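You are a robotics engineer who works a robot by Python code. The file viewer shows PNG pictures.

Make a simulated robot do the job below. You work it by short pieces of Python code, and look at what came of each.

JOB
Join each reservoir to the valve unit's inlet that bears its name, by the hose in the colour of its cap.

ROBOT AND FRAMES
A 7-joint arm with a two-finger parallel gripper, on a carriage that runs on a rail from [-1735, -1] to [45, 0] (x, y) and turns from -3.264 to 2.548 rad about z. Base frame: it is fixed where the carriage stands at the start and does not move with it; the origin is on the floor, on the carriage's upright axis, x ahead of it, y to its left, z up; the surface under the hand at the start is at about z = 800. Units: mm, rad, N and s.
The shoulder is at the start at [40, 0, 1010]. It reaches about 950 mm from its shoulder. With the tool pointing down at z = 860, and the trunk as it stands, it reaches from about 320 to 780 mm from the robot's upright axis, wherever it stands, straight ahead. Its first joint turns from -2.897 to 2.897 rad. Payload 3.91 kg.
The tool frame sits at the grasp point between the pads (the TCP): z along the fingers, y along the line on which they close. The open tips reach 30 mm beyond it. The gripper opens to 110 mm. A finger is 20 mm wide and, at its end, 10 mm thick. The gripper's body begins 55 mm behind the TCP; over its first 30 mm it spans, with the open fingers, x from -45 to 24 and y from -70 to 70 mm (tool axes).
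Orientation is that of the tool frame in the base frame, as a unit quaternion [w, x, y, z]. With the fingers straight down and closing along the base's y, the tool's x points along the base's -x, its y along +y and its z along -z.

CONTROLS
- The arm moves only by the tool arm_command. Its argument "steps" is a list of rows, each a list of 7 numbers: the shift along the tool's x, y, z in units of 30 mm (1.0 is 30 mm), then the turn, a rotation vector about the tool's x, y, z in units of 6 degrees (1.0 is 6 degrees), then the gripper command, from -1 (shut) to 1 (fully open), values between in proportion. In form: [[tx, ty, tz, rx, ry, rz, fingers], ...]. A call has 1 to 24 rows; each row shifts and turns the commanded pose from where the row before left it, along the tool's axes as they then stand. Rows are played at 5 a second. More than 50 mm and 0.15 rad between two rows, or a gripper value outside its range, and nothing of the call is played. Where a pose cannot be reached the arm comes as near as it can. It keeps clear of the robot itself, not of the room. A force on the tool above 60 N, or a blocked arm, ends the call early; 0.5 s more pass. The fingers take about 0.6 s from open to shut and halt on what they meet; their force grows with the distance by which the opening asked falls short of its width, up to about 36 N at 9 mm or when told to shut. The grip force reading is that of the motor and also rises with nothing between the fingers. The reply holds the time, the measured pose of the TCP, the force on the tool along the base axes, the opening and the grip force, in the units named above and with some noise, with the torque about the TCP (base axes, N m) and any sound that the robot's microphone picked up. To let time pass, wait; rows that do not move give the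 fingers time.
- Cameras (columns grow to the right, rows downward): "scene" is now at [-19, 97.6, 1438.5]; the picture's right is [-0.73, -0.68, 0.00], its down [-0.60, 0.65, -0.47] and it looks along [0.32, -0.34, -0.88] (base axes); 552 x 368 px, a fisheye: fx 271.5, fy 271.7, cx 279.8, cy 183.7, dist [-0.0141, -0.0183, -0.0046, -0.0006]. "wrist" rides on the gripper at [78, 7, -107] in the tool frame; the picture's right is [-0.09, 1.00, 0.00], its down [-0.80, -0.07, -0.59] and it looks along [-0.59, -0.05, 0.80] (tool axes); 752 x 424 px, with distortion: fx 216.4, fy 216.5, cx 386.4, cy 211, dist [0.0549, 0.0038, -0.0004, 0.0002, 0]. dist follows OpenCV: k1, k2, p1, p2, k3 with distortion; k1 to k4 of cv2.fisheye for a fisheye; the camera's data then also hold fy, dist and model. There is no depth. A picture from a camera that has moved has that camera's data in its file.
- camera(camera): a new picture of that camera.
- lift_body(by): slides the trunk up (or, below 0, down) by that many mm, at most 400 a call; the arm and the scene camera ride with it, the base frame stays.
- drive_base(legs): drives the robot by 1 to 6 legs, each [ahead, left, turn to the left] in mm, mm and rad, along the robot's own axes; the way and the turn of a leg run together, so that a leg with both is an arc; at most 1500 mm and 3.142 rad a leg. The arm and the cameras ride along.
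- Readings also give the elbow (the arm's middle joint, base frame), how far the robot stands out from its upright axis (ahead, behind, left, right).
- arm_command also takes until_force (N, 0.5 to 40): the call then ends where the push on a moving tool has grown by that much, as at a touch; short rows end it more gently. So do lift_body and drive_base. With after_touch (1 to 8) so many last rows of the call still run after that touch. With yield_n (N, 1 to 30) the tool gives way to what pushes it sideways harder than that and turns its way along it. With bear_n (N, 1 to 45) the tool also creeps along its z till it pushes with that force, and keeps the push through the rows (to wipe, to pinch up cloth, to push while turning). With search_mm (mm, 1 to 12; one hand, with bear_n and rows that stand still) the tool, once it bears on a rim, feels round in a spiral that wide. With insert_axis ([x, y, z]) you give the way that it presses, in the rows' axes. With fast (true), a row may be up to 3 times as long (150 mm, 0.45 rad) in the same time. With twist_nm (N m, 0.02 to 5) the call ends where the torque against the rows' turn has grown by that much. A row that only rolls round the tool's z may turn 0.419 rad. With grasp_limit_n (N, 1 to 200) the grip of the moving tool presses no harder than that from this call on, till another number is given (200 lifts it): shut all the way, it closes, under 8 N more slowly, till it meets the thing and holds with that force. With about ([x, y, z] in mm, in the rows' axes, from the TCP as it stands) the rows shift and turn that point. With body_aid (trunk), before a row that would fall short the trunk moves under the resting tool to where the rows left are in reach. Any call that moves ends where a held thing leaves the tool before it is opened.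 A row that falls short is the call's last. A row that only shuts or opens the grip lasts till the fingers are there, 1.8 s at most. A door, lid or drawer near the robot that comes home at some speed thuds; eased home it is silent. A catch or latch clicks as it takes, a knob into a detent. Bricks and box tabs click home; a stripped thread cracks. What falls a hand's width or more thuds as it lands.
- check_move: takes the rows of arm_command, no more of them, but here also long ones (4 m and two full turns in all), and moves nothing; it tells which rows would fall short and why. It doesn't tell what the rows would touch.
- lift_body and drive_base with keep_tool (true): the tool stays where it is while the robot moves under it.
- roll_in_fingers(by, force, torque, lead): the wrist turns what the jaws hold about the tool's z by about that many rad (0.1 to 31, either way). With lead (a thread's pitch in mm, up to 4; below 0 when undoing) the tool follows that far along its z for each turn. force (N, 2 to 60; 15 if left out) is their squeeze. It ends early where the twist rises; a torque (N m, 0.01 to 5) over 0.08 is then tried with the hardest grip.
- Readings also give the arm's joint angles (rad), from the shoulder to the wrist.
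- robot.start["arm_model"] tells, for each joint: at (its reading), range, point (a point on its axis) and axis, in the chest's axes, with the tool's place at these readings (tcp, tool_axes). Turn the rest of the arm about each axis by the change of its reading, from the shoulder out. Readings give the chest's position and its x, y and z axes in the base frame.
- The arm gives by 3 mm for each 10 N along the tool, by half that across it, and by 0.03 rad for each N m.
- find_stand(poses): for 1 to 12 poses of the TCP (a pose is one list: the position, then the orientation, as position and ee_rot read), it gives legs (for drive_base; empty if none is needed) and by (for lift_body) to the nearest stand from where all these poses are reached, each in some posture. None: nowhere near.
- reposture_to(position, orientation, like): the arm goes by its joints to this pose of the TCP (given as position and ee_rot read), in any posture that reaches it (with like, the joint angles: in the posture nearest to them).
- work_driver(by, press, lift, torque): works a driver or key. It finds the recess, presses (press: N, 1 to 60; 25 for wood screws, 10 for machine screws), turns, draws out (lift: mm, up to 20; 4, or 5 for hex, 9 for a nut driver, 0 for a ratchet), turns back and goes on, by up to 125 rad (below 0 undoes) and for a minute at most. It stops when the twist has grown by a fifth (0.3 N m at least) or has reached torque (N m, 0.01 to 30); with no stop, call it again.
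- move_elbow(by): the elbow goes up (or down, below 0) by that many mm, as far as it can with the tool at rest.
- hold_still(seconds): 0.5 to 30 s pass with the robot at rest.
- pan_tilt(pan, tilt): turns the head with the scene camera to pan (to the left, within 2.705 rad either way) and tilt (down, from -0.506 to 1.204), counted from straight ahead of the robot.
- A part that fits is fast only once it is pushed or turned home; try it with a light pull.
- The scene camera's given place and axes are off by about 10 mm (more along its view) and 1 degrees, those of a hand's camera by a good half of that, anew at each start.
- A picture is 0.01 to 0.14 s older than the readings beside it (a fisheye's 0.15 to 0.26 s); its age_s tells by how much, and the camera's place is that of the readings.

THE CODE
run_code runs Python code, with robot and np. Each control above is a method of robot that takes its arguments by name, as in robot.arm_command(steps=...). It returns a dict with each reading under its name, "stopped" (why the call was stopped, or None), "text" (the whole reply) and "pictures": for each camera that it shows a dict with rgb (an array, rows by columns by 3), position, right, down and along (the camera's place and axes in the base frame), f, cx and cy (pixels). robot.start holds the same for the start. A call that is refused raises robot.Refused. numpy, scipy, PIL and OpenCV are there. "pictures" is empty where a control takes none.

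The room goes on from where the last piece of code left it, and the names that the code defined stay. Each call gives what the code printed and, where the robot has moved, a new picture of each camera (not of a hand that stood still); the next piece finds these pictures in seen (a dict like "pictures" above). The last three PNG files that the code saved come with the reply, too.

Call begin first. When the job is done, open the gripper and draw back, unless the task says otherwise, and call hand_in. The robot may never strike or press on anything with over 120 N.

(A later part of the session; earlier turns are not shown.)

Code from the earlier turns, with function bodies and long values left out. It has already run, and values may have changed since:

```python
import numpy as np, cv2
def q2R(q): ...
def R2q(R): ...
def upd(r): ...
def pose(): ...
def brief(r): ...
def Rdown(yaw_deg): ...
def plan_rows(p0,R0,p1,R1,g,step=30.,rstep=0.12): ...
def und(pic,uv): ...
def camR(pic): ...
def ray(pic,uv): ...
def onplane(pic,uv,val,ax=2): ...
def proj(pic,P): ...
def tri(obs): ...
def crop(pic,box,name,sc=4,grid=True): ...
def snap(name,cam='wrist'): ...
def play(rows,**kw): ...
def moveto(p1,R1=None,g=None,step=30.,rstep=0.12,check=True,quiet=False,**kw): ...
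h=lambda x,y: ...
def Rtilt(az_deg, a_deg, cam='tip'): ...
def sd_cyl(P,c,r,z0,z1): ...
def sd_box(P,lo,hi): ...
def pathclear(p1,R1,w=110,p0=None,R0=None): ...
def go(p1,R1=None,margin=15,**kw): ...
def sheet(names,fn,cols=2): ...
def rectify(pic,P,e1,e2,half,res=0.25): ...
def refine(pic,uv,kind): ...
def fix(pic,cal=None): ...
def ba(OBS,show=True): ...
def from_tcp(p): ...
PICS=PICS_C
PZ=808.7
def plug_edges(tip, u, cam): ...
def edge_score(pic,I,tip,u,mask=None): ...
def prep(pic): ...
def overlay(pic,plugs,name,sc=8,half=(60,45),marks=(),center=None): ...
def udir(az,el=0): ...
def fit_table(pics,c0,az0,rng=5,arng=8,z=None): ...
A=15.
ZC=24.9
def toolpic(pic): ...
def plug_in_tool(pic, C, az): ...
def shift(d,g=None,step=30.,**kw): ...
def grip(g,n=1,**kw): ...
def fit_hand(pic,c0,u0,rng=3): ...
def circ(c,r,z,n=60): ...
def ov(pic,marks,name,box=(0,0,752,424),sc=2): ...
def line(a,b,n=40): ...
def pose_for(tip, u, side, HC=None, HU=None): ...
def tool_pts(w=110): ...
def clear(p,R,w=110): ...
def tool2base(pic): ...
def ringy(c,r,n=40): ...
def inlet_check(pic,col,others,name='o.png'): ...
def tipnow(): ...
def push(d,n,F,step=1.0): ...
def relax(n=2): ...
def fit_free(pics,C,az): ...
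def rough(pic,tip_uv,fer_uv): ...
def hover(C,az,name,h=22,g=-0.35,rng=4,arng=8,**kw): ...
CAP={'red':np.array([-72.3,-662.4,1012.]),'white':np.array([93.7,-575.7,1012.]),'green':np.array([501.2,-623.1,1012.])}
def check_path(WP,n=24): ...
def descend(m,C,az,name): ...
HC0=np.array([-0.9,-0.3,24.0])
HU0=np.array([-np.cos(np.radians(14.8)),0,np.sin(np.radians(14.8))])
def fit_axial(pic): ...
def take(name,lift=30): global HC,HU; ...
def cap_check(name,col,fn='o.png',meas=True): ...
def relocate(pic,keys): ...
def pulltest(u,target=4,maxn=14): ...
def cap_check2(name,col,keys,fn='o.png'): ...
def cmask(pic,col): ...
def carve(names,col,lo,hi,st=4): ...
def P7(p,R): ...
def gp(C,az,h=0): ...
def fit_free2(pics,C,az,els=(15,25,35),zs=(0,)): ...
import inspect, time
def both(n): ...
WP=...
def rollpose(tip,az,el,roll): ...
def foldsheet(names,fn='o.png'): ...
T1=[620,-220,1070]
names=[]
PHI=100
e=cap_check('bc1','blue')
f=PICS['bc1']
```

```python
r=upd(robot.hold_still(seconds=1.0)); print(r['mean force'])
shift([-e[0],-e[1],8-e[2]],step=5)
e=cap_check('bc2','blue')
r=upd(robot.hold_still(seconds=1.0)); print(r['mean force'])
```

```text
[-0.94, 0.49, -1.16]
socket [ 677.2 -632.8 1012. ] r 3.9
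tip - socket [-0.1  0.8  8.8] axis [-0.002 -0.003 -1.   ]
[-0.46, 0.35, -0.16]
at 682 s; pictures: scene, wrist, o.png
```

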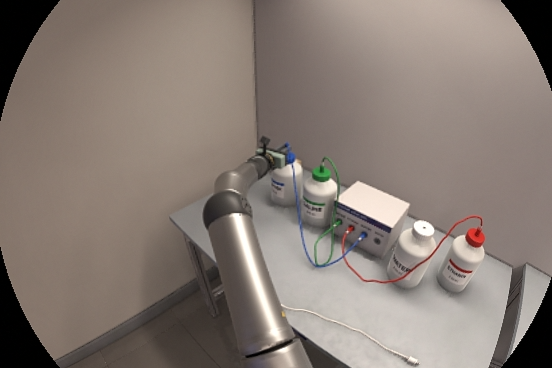

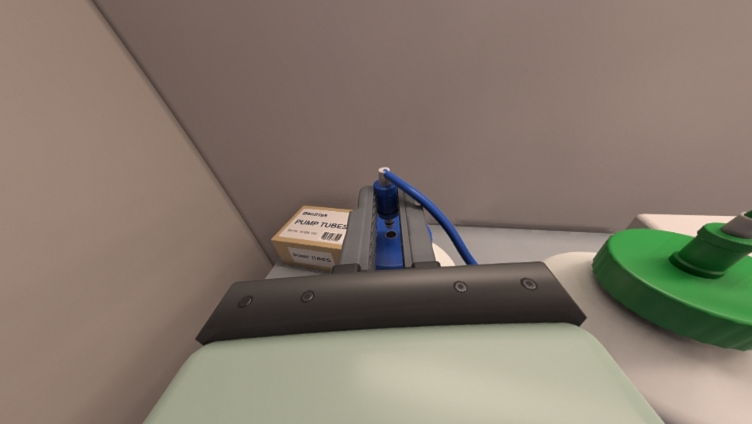

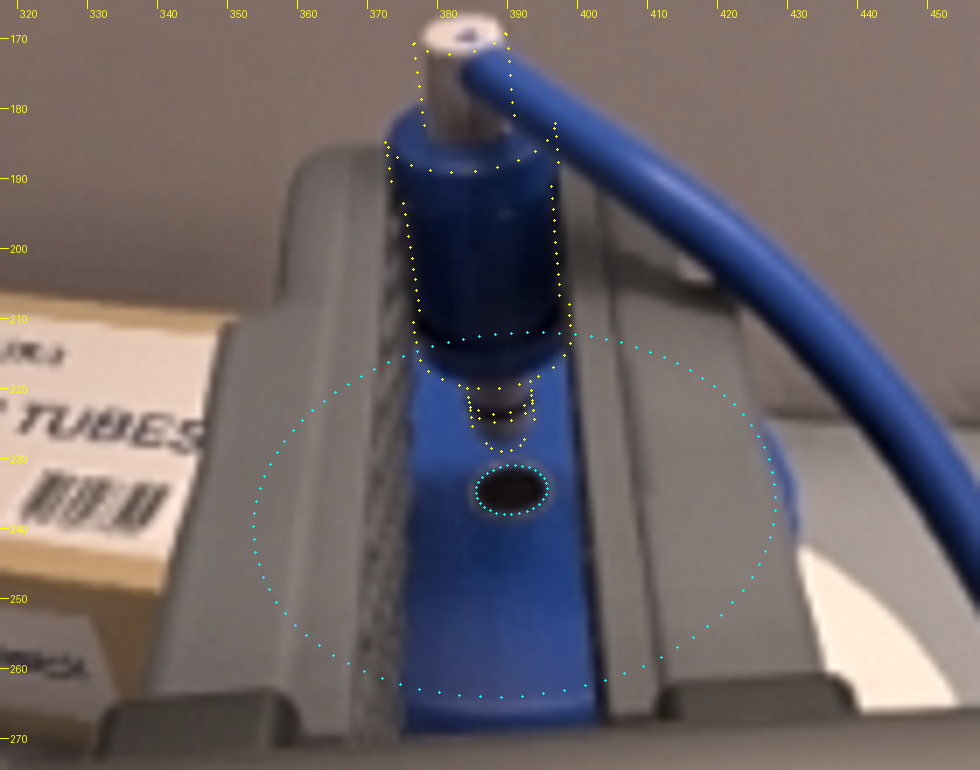

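```python
shift([-e[0],-e[1],-4.5],step=2)
e=cap_check('bc3','blue',meas=False); print(tipnow().round(1))
push([0,0,-1],12,10)
snap('bc4'); crop(PICS['bc4'],(320,160,460,275),'o2.png',7)
```

```text
tip - socket [ 0.2 -2.6  2.6] axis [-0.003 -0.003 -1.   ]
[ 677.8 -633.5 1014.6]
tip [ 678.3 -631.9 1006.4] F [-1.9, 2.6, 4.0] mean [-1.63, 2.47, 2.36] T [-0.01, -0.02, -0.03] w 14.9 []
at 686 s; pictures: scene, wrist, o.png, o2.png
```

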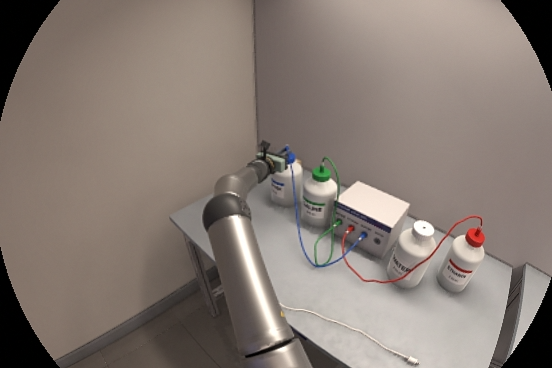

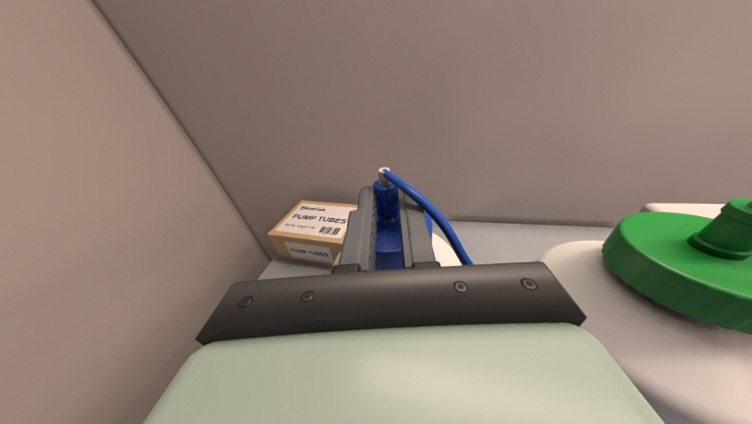

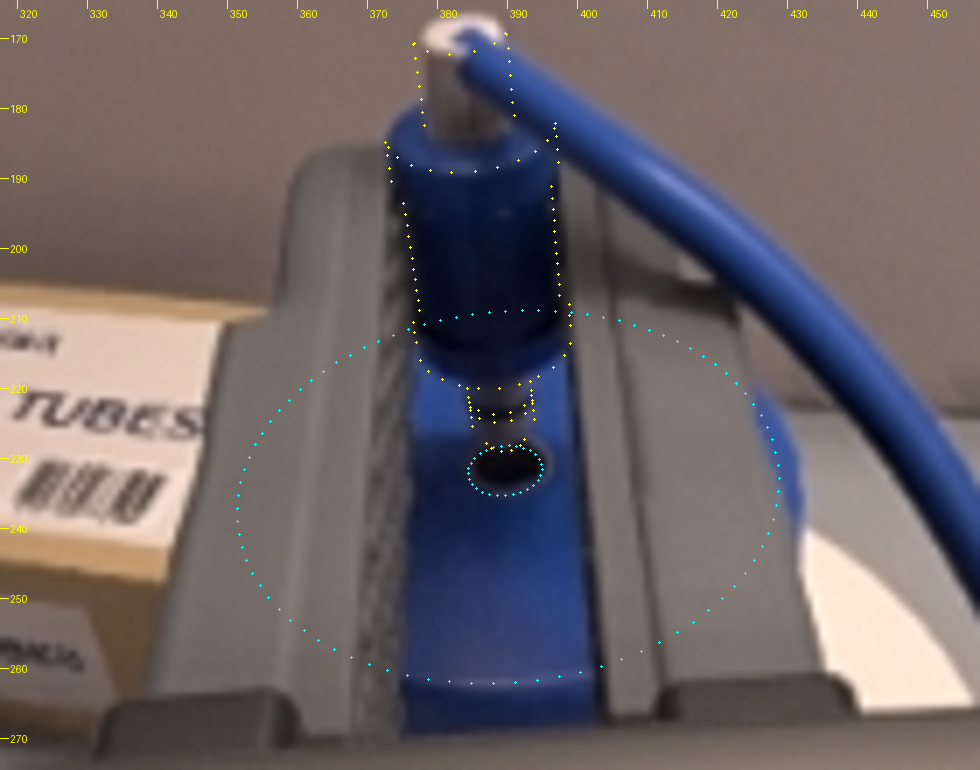

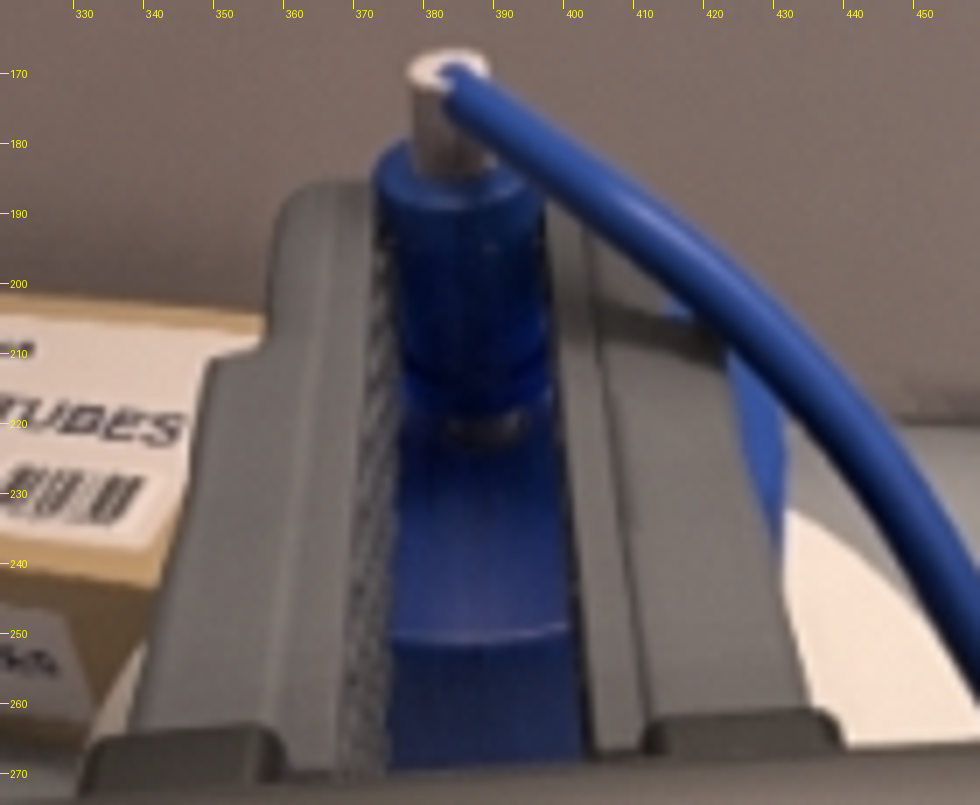

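```python
shift([-0.5,0.7,0],step=1)
push([0,0,-1],7,12)
snap('bc5'); crop(PICS['bc5'],(320,160,460,275),'o2.png',7)
```

```text
tip [ 678.7 -631.1 1002.4] F [-1.0, 2.3, 8.3] mean [-0.74, 2.31, 8.28] T [-0.17, -0.02, -0.03] w 14.9 []
at 689 s; pictures: scene, wrist, o2.png
```

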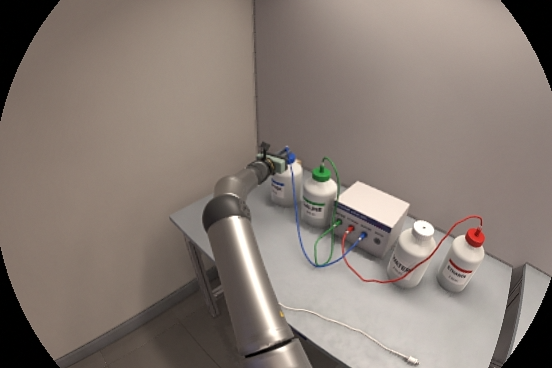

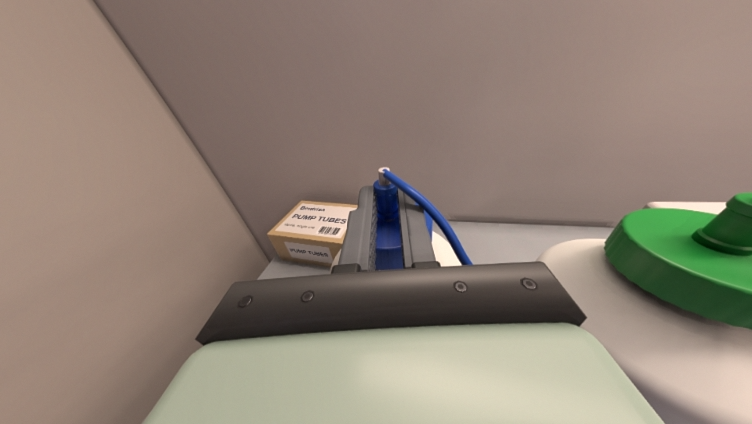

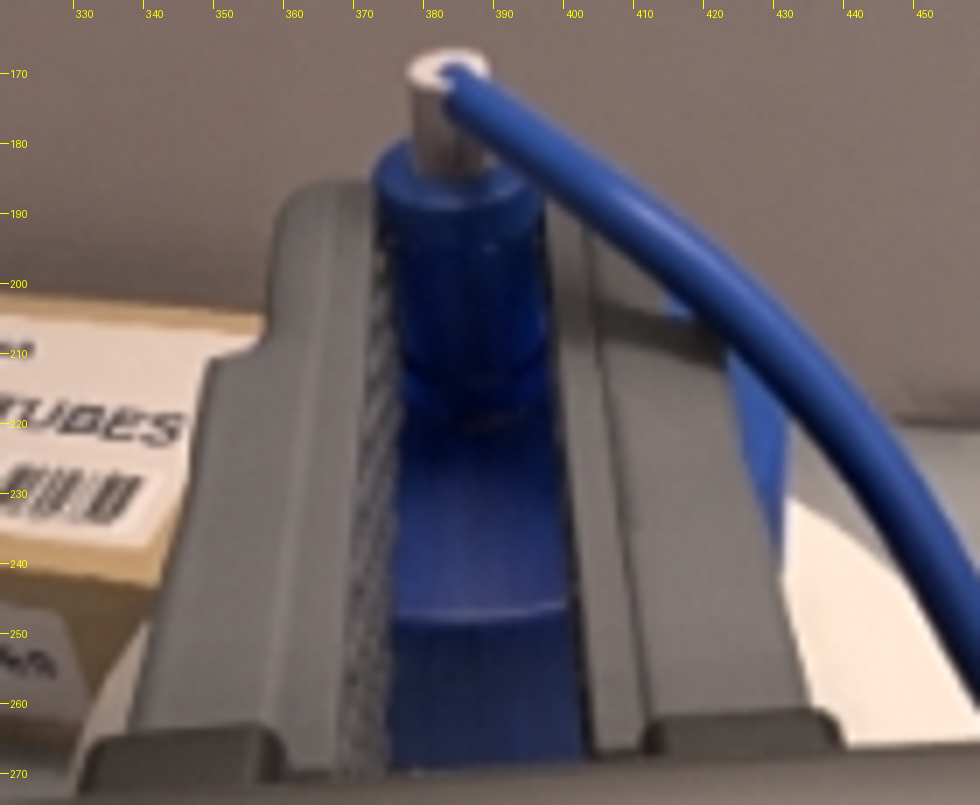

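```python
shift([0,0.5,0],step=1)
push([0,0,-1],6,12)
snap('bc6'); crop(PICS['bc6'],(320,160,460,275),'o2.png',7)
```

```text
tip [ 678.4 -633.7  997.3] F [-1.1, 1.4, 10.2] mean [-1.3, 1.82, 9.87] T [-0.2, 0.01, -0.04] w 14.9 ['heard: snap']
at 691 s; pictures: scene, wrist, o2.png
```

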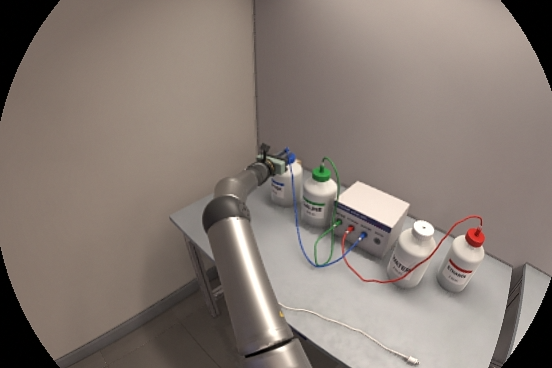

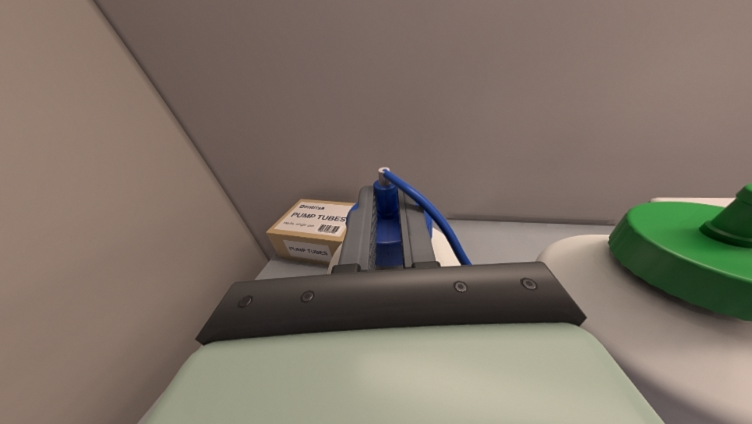

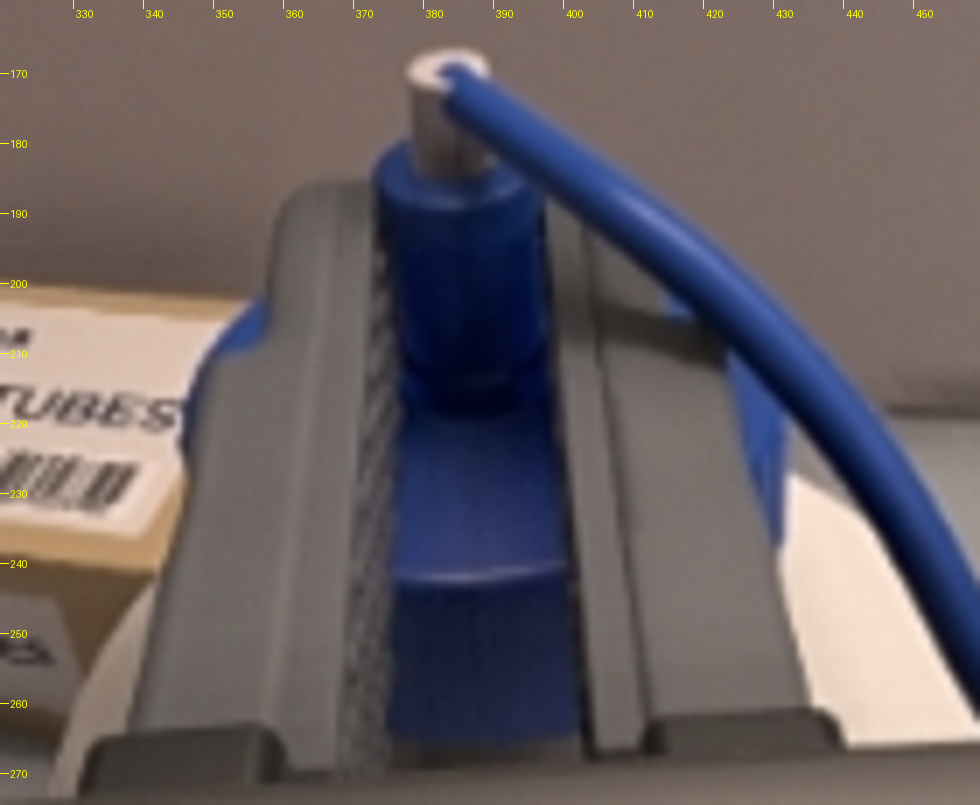

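```python
pulltest([0,0,-1])
snap('bc7'); crop(PICS['bc7'],(320,160,460,275),'o2.png',7)
```

```text
pull 5.9 N; tip moved out 0.01 [-0.43, 0.17, -5.89]
at 697 s; pictures: scene, wrist, o2.png
```

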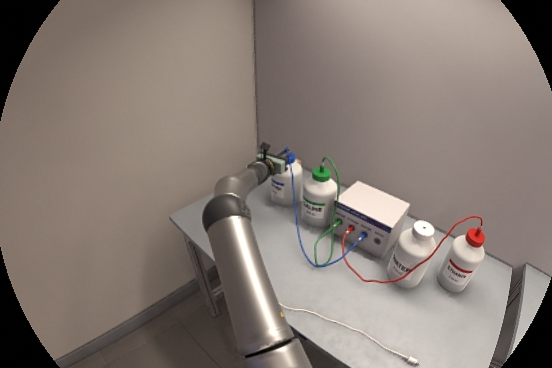

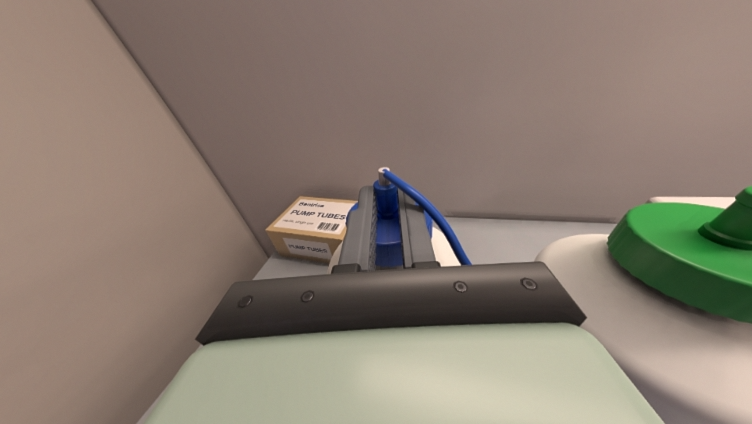

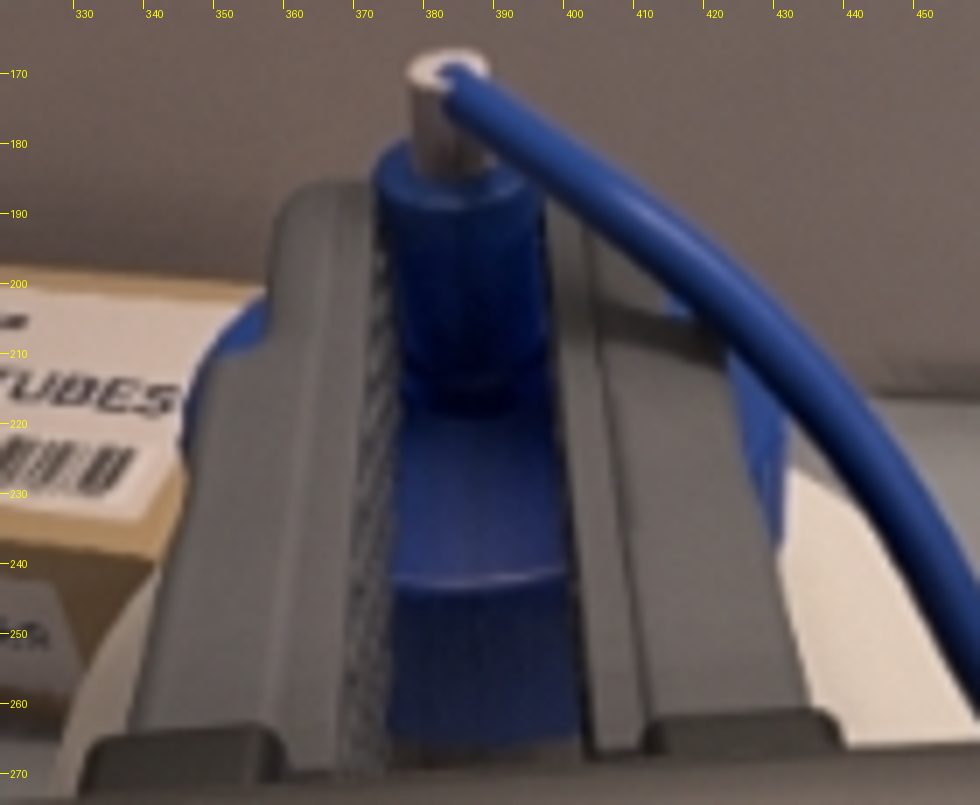

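```python
relax(3)
grip(-0.5,2)
r=shift(udir(PHI)*30+[0,0,3],step=6,until_force=4); brief(r)
r=shift(udir(PHI)*50+[0,0,25],step=12,until_force=4); brief(r)
both('b4')
```

```text
relaxed [-1.97, 1.5, 0.7] [ 678.4 -633.6  997.4]
t 703.8 pos [668.0, -579.0, 1029.3] q [0.453, 0.545, -0.451, 0.543] F [0.1, 0.3, -0.2] T [0.04, -0.01, 0.03] w 27.0 gf 0.2 stop None
  j [0.29, 1.084, -0.628, 1.117, -1.669, 0.639, -0.75] elbow [408.4, -121.1, 1159.4]
   joints allow a turn about the tool's z of : [3.84, -2.094]
t 706.4 pos [660.2, -528.7, 1054.9] q [0.453, 0.544, -0.451, 0.543] F [0.4, 1.0, 0.1] T [-0.02, 0.01, 0.0] w 27.0 gf 0.0 stop None
  j [0.187, 0.96, -0.628, 1.299, -1.719, 0.693, -0.712] elbow [398.0, -84.6, 1202.2]
   joints allow a turn about the tool's z of : [3.84, -2.269]
at 706 s; pictures: scene, wrist, w.png, s.png
```

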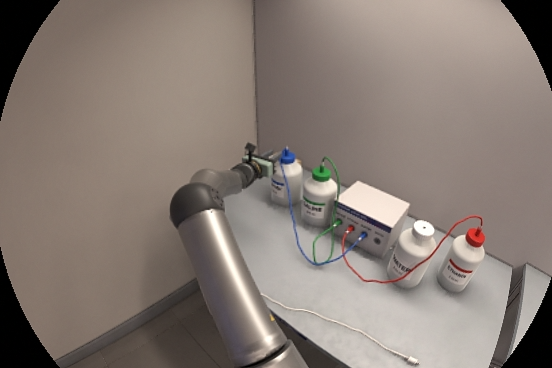

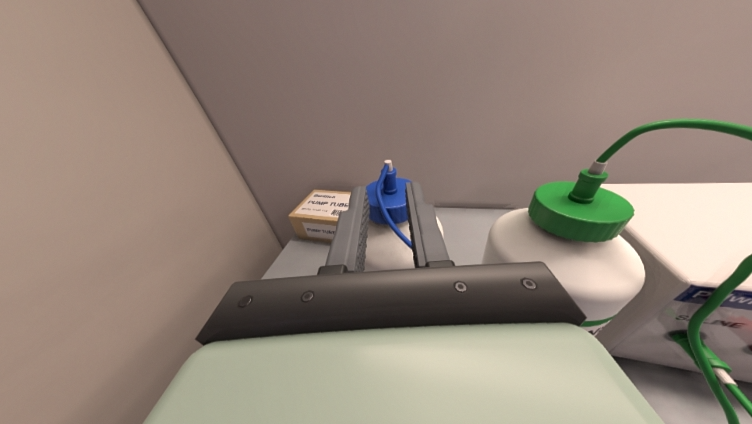

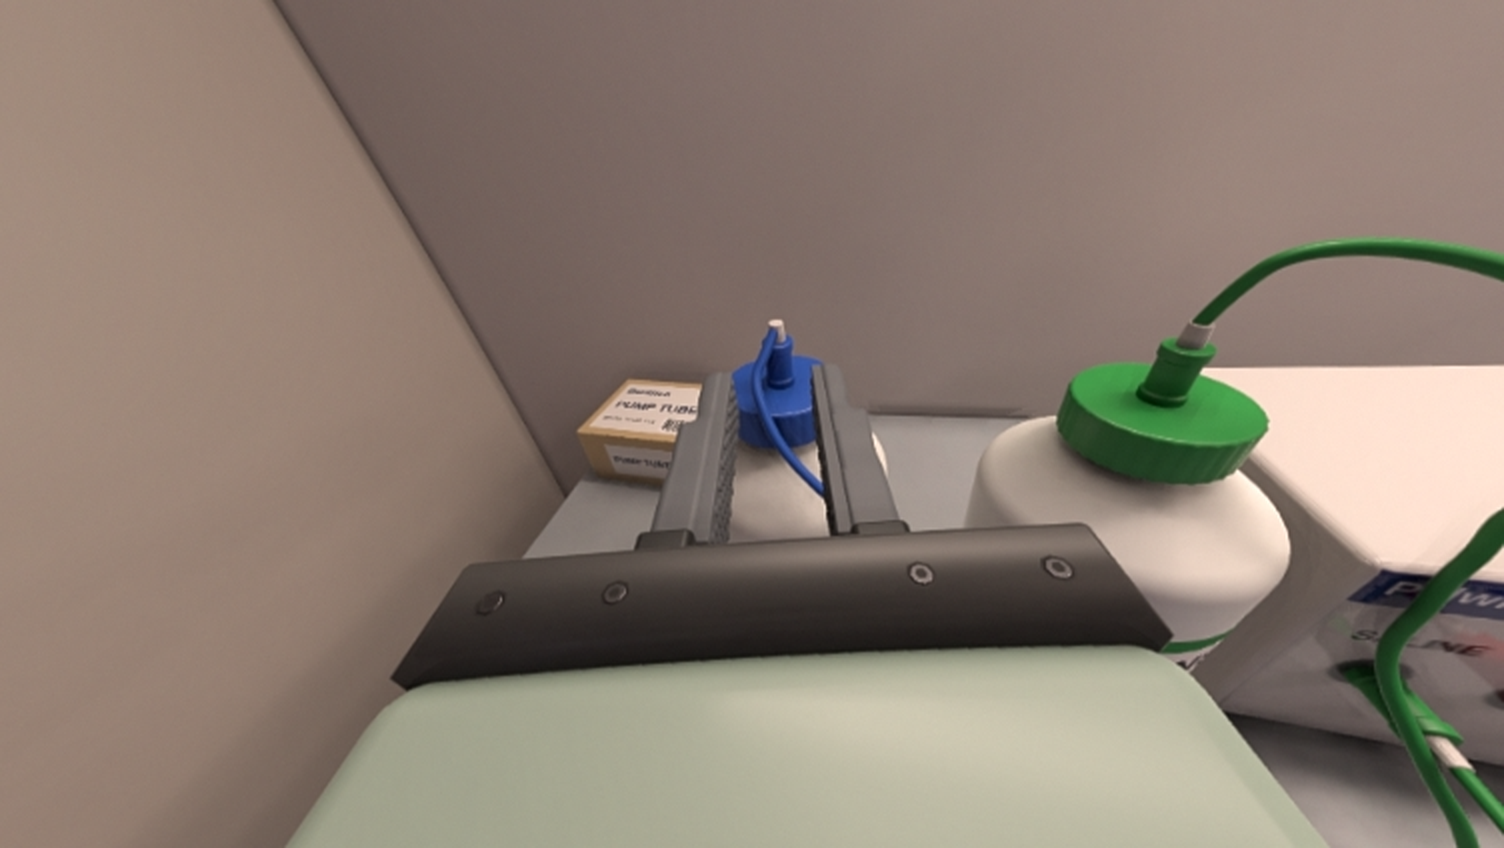

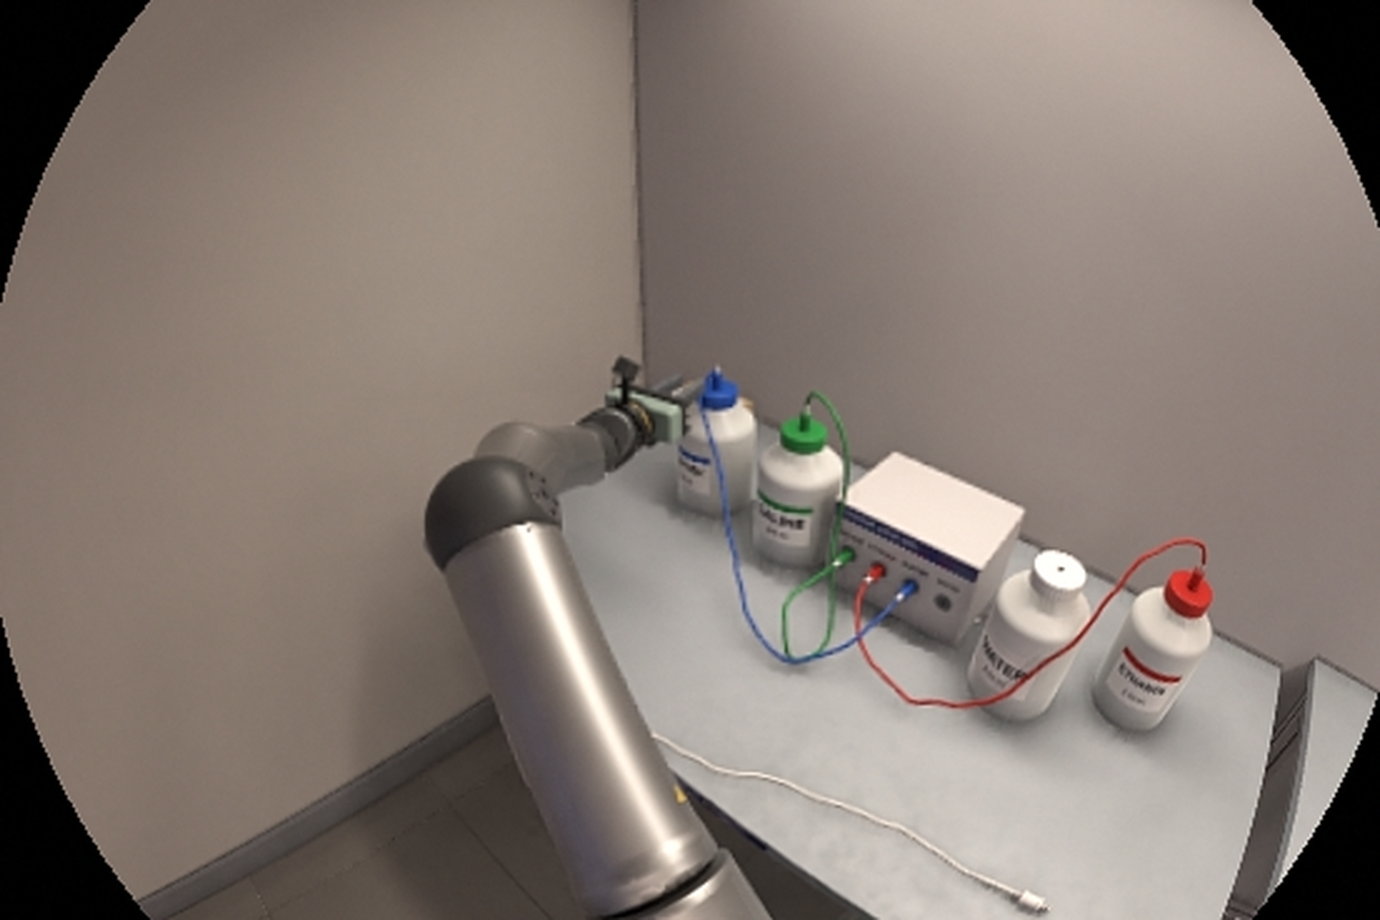

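```python
go(WP[1][0]+[0,30,30],WP[1][1],step=20,rstep=0.08,quiet=True)
go([560,-330,1110],Rdown(10),step=20,rstep=0.08)
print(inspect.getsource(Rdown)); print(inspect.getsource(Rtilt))
both('wt1')
```

```text
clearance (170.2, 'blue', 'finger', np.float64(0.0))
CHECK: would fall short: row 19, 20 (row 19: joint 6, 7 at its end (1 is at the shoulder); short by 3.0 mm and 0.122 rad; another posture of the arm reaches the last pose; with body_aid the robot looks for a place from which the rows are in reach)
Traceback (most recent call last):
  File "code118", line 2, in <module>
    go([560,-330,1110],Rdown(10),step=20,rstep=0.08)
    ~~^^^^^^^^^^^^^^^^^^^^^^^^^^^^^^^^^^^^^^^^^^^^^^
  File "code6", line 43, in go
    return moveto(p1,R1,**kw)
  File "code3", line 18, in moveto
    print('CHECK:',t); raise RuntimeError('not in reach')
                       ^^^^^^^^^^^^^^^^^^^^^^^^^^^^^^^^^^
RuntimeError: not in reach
at 710 s; pictures: scene, wrist
```

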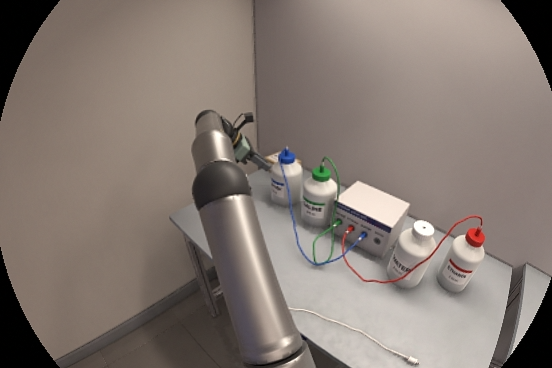

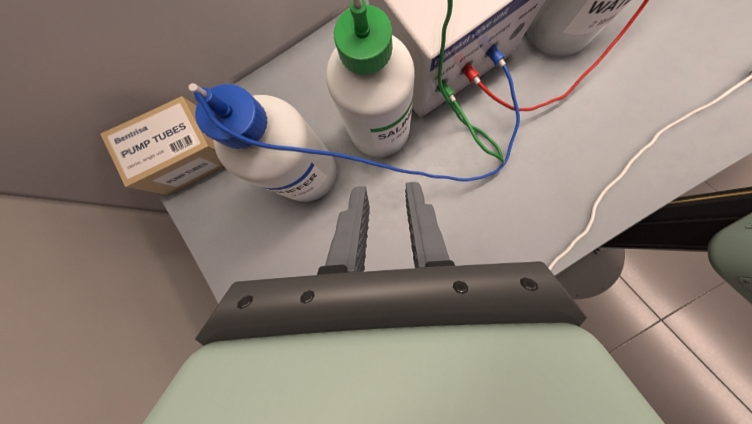

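```python
print(A,ZC,HC0,HU0,PZ)
go([540,-330,1110],Rtilt(10,0,'hose'),step=20,rstep=0.08)
go([380,-330,1080],Rtilt(-45,0,'hose'),step=20,rstep=0.08)
both('wt1')
```

```text
15.0 24.9 [-0.9 -0.3 24. ] [-0.96682339  0.          0.25544576] 808.7
clearance (170.2, 'blue', 'finger', np.float64(0.0))
t 713.1 pos [539.2, -329.0, 1108.3] q [0.0, -0.088, 0.996, 0.0] F [0.4, 0.0, 0.2] T [-0.01, 0.01, 0.02] w 27.0 gf 0.0 stop None
  j [0.557, 0.464, -0.098, 1.258, 0.045, 1.421, -0.827] elbow [252.2, -112.8, 1326.8]
   joints allow a turn about the tool's z of : [4.363, -2.443]
  err [-0.8  1.  -1.7] [0.  0.  0.1]
clearance (234.4, 'green', 'finger', np.float64(0.43))
t 716.2 pos [379.2, -330.2, 1079.4] q [0.002, 0.382, 0.924, 0.002] F [0.0, -0.4, -0.4] T [0.03, -0.02, 0.01] w 27.0 gf 0.1 stop None
  j [0.565, 0.159, -0.304, 1.782, 0.056, 1.208, -0.101] elbow [152.4, -62.3, 1374.5]
   joints allow a turn about the tool's z of : [3.142, -2.967]
  err [-0.8 -0.2 -0.6] [ 0.12 -0.3   0.08]
at 716 s; pictures: scene, wrist, w.png, s.png
```

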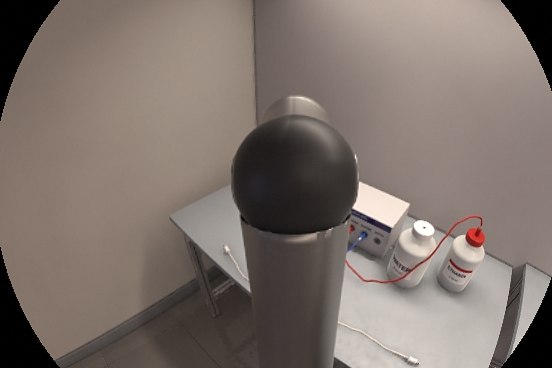

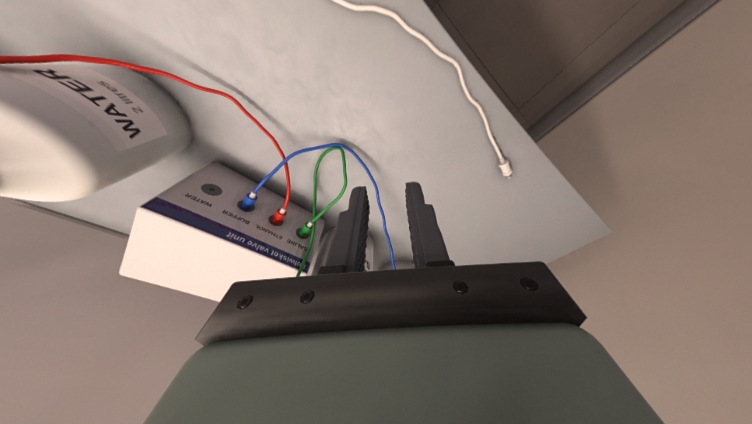

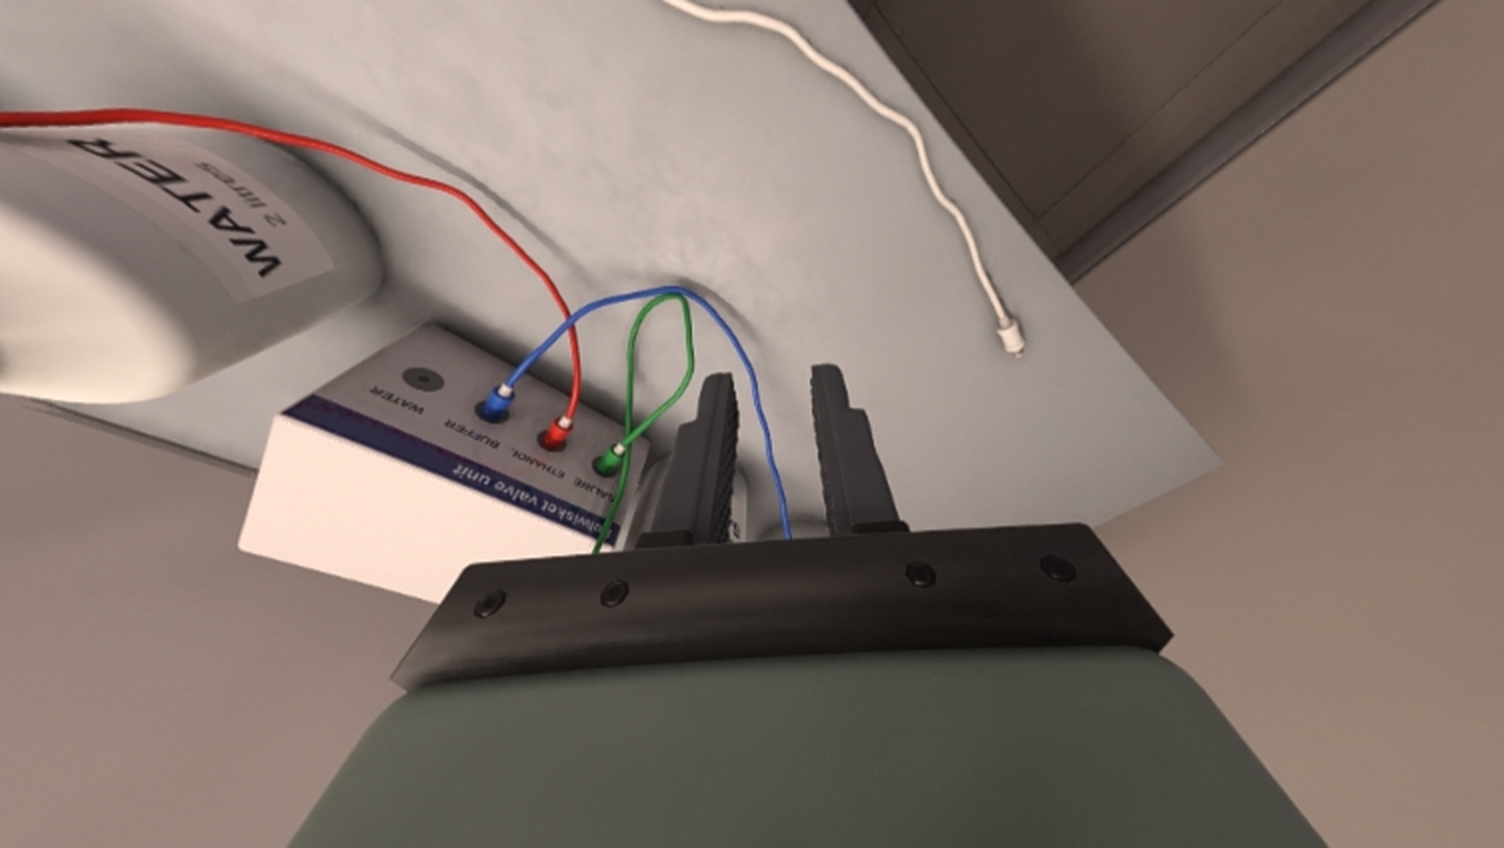

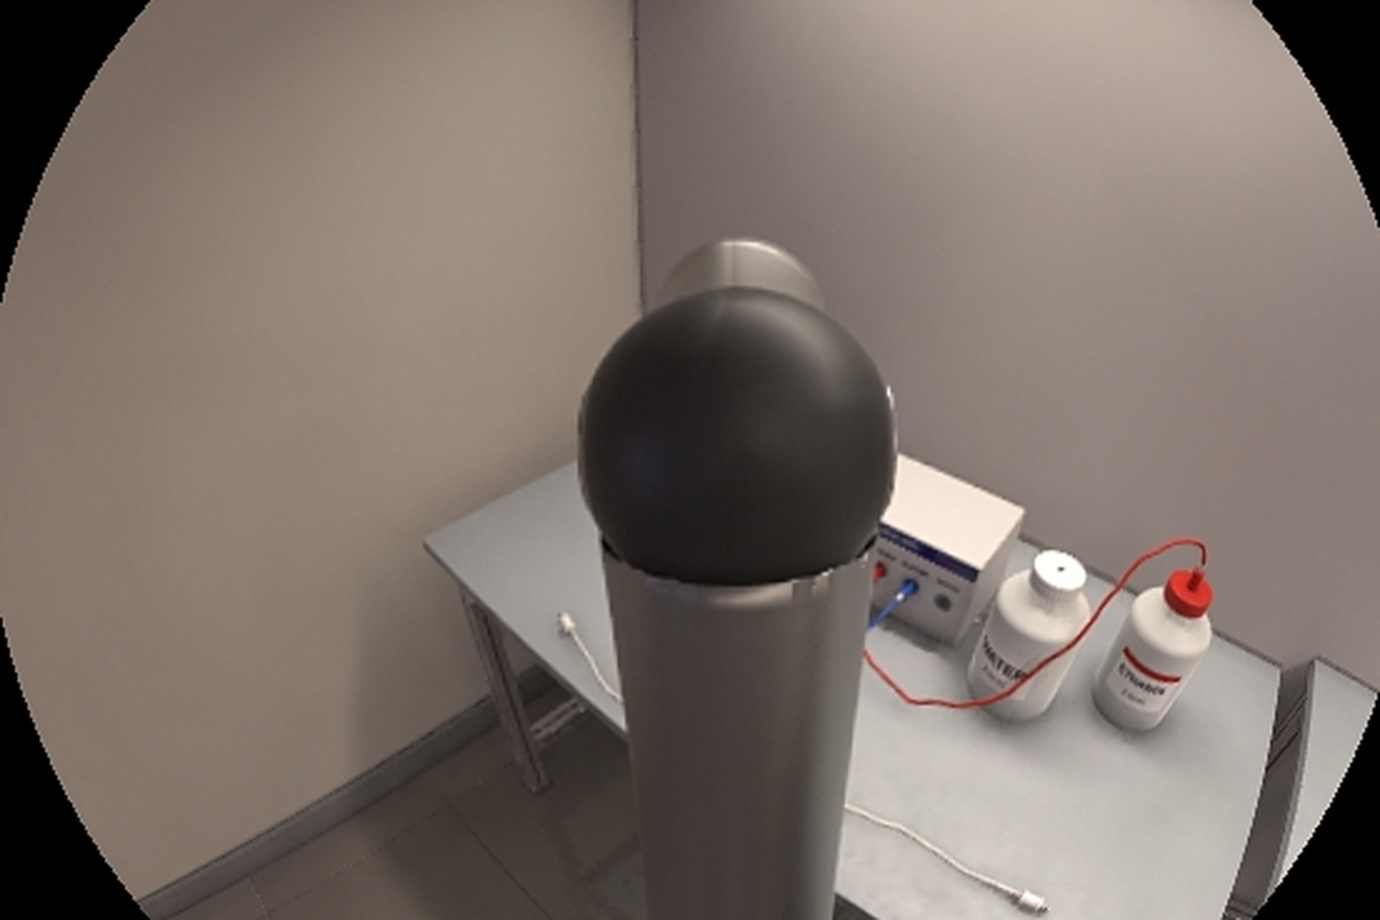

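```python
pic=fix(PICS['w_wt1'])
H=np.array([(670,0),(710,17),(760,20),(795,38),(815,60),(845,78),(875,103),(912,128),(922,160),(945,205),(962,220),(980,270),(1003,318),(1019,355)])/2
print(onplane(pic,H,803).round(0))
print('edge',onplane(pic,np.array([(848,0),(935,110),(1070,280),(1222,463)])/2,800.3).round(0))
Cw=np.array([-72.8,-308,PZ]); azw=182
Rg=Rtilt(azw,A,'hose')
from scipy.spatial.transform import Rotation as Rot
def q(R): 
    x=Rot.from_matrix(R).as_quat(); return [x[3],x[0],x[1],x[2]]
HC_=HC0;HU_=HU0
P=[list(Cw-ZC*Rg[:,2])+q(Rg)]
for tip,u,s in (([-200,-340,900],udir(185,0),[0,0,1]),([-100,-400,1030],udir(150,-45),[0,0,1]),(CAP['white']+[0,0,25],[0,0,-1],udir(115))):
    p_,R_=pose_for(tip,u,s,HC_,HU_); P.append(list(p_)+q(R_))
print(robot.find_stand(poses=[[float(v) for v in p] for p in P])['text'])
```

```text
[[ 252. -272.  803.]
 [ 274. -262.  803.]
 [ 299. -242.  803.]
 [ 322. -234.  803.]
 [ 339. -233.  803.]
 [ 361. -227.  803.]
 [ 386. -223.  803.]
 [ 418. -215.  803.]
 [ 439. -223.  803.]
 [ 477. -230.  803.]
 [ 497. -228.  803.]
 [ 543. -242.  803.]
 [ 598. -254.  803.]
 [ 644. -266.  803.]]
edge [[ 336. -200.  800.]
 [ 423. -198.  800.]
 [ 613. -198.  800.]
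 [ 949. -202.  800.]]
legs: []
by: 0.0
at 716 s; pictures: scene, wrist
```

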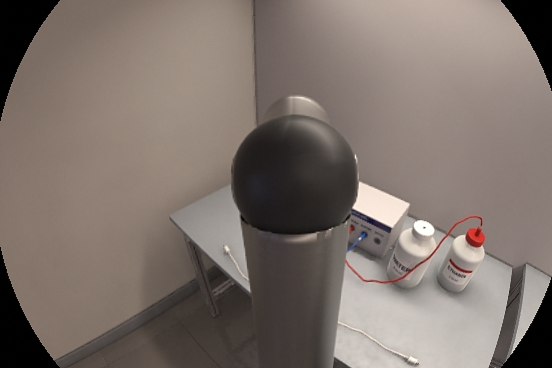

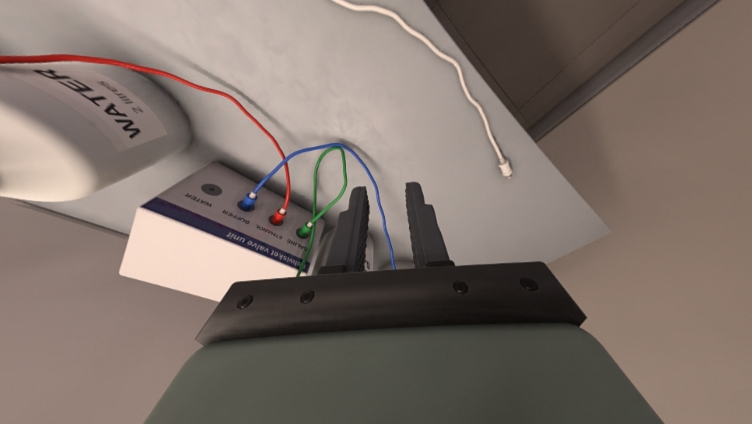

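```python
go([420,-330,1080],Rtilt(-110,0,'hose'),step=20,rstep=0.1,quiet=True)
r=upd(robot.drive_base(legs=[[-290,0,0]])); print(r['text'])
PW=[(Cw-ZC*Rg[:,2]+[0,0,90],Rg),(Cw-ZC*Rg[:,2],Rg)]
for tip,u,s in (([-190,-400,880],udir(195,0),[0,0,1]),([-100,-400,1000],udir(150,-45),[0,0,1]),([40,-480,1070],udir(120,-85),udir(120)),(CAP['white']+[0,0,25],[0,0,-1],udir(115))):
    PW.append(pose_for(tip,u,s,HC0,HU0))
print(check_path(PW))
```

```text
clock: 721.1
position: [133.4, -330.1, 1079.4]
ee_rot: [0.001, 0.819, 0.573, -0.001]
wrist_force: [0.0, 0.4, -0.2]
ft_torque: [-0.02, 0.0, -0.02]
grip_width: 27.0
grasp_force: 0.2
joint angles: [0.426, 0.243, -0.408, 1.684, 0.101, 1.234, 1.063]
elbow: [-98.9, -65.0, 1367.4]
trunk travel left (down, up): [-452.0, 138.0]
robot x, y, heading: [-247.8, 1.0, -0.005]
stands out: [503.0, 1697.0, 227.0, 384.0]
chest position: [-248.5, 1.5, 1006.6]
chest axes: [[1.0, 0.0001, 0.0], [-0.0001, 1.0, 0.0], [0.0, 0.0, 1.0]]
head pan, tilt: [-0.799, 0.55]
every row is in reach
at 721 s; pictures: scene, wrist
```

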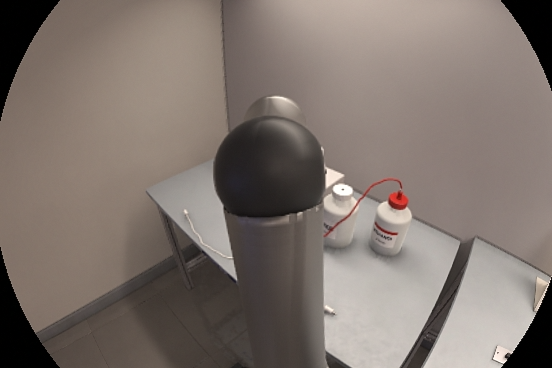

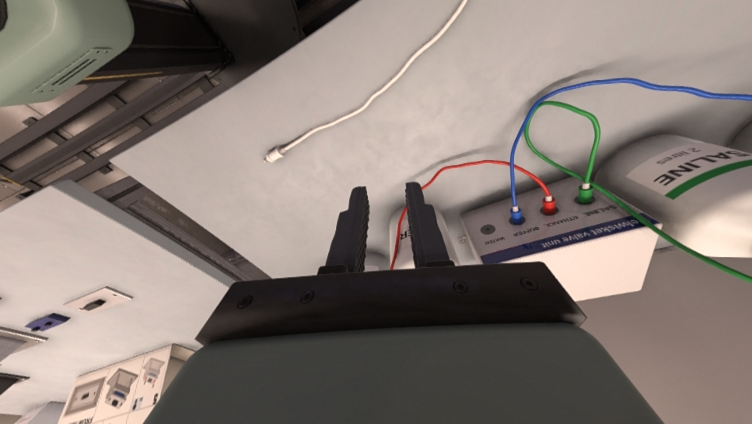

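```python
go(*PW[0],step=25,rstep=0.1,g=-0.35)
m,C,az=hover(Cw,azw,'wh1',h=30,rng=6,step=15)
```

```text
clearance (90.9, 'table', 'finger', np.float64(1.0))
t 724.8 pos [-67.7, -308.1, 923.3] q [0.004, 0.992, 0.017, -0.127] F [-1.6, 0.5, 0.4] T [0.01, 0.01, 0.01] w 35.9 gf 0.1 stop None
  j [0.377, 0.223, -0.682, 2.276, -0.124, 0.813, 2.142] elbow [-114.7, -64.6, 1370.8]
   joints allow a turn about the tool's z of : [2.269, -5.411]
  err [-1.3 -0.3  0.5] [-0.19 -0.41 -0.01]
clearance (30.9, 'table', 'finger', np.float64(1.0))
t 726.2 pos [-65.6, -305.9, 862.2] q [0.0, 0.991, 0.018, -0.133] F [0.1, -0.4, 0.4] T [0.02, 0.0, 0.01] w 35.9 gf 0.0 stop None
  j [0.44, 0.384, -0.627, 2.316, -0.016, 0.641, 2.073] elbow [-63.9, -94.4, 1348.4]
   joints allow a turn about the tool's z of : [2.094, -6.109]
  err [ 0.8  1.9 -0.6] [0.26 0.29 0.05]
plug [ -74.6 -305.3  808.7] 182.4 -5.36
at 726 s; pictures: scene, wrist, o.png
```

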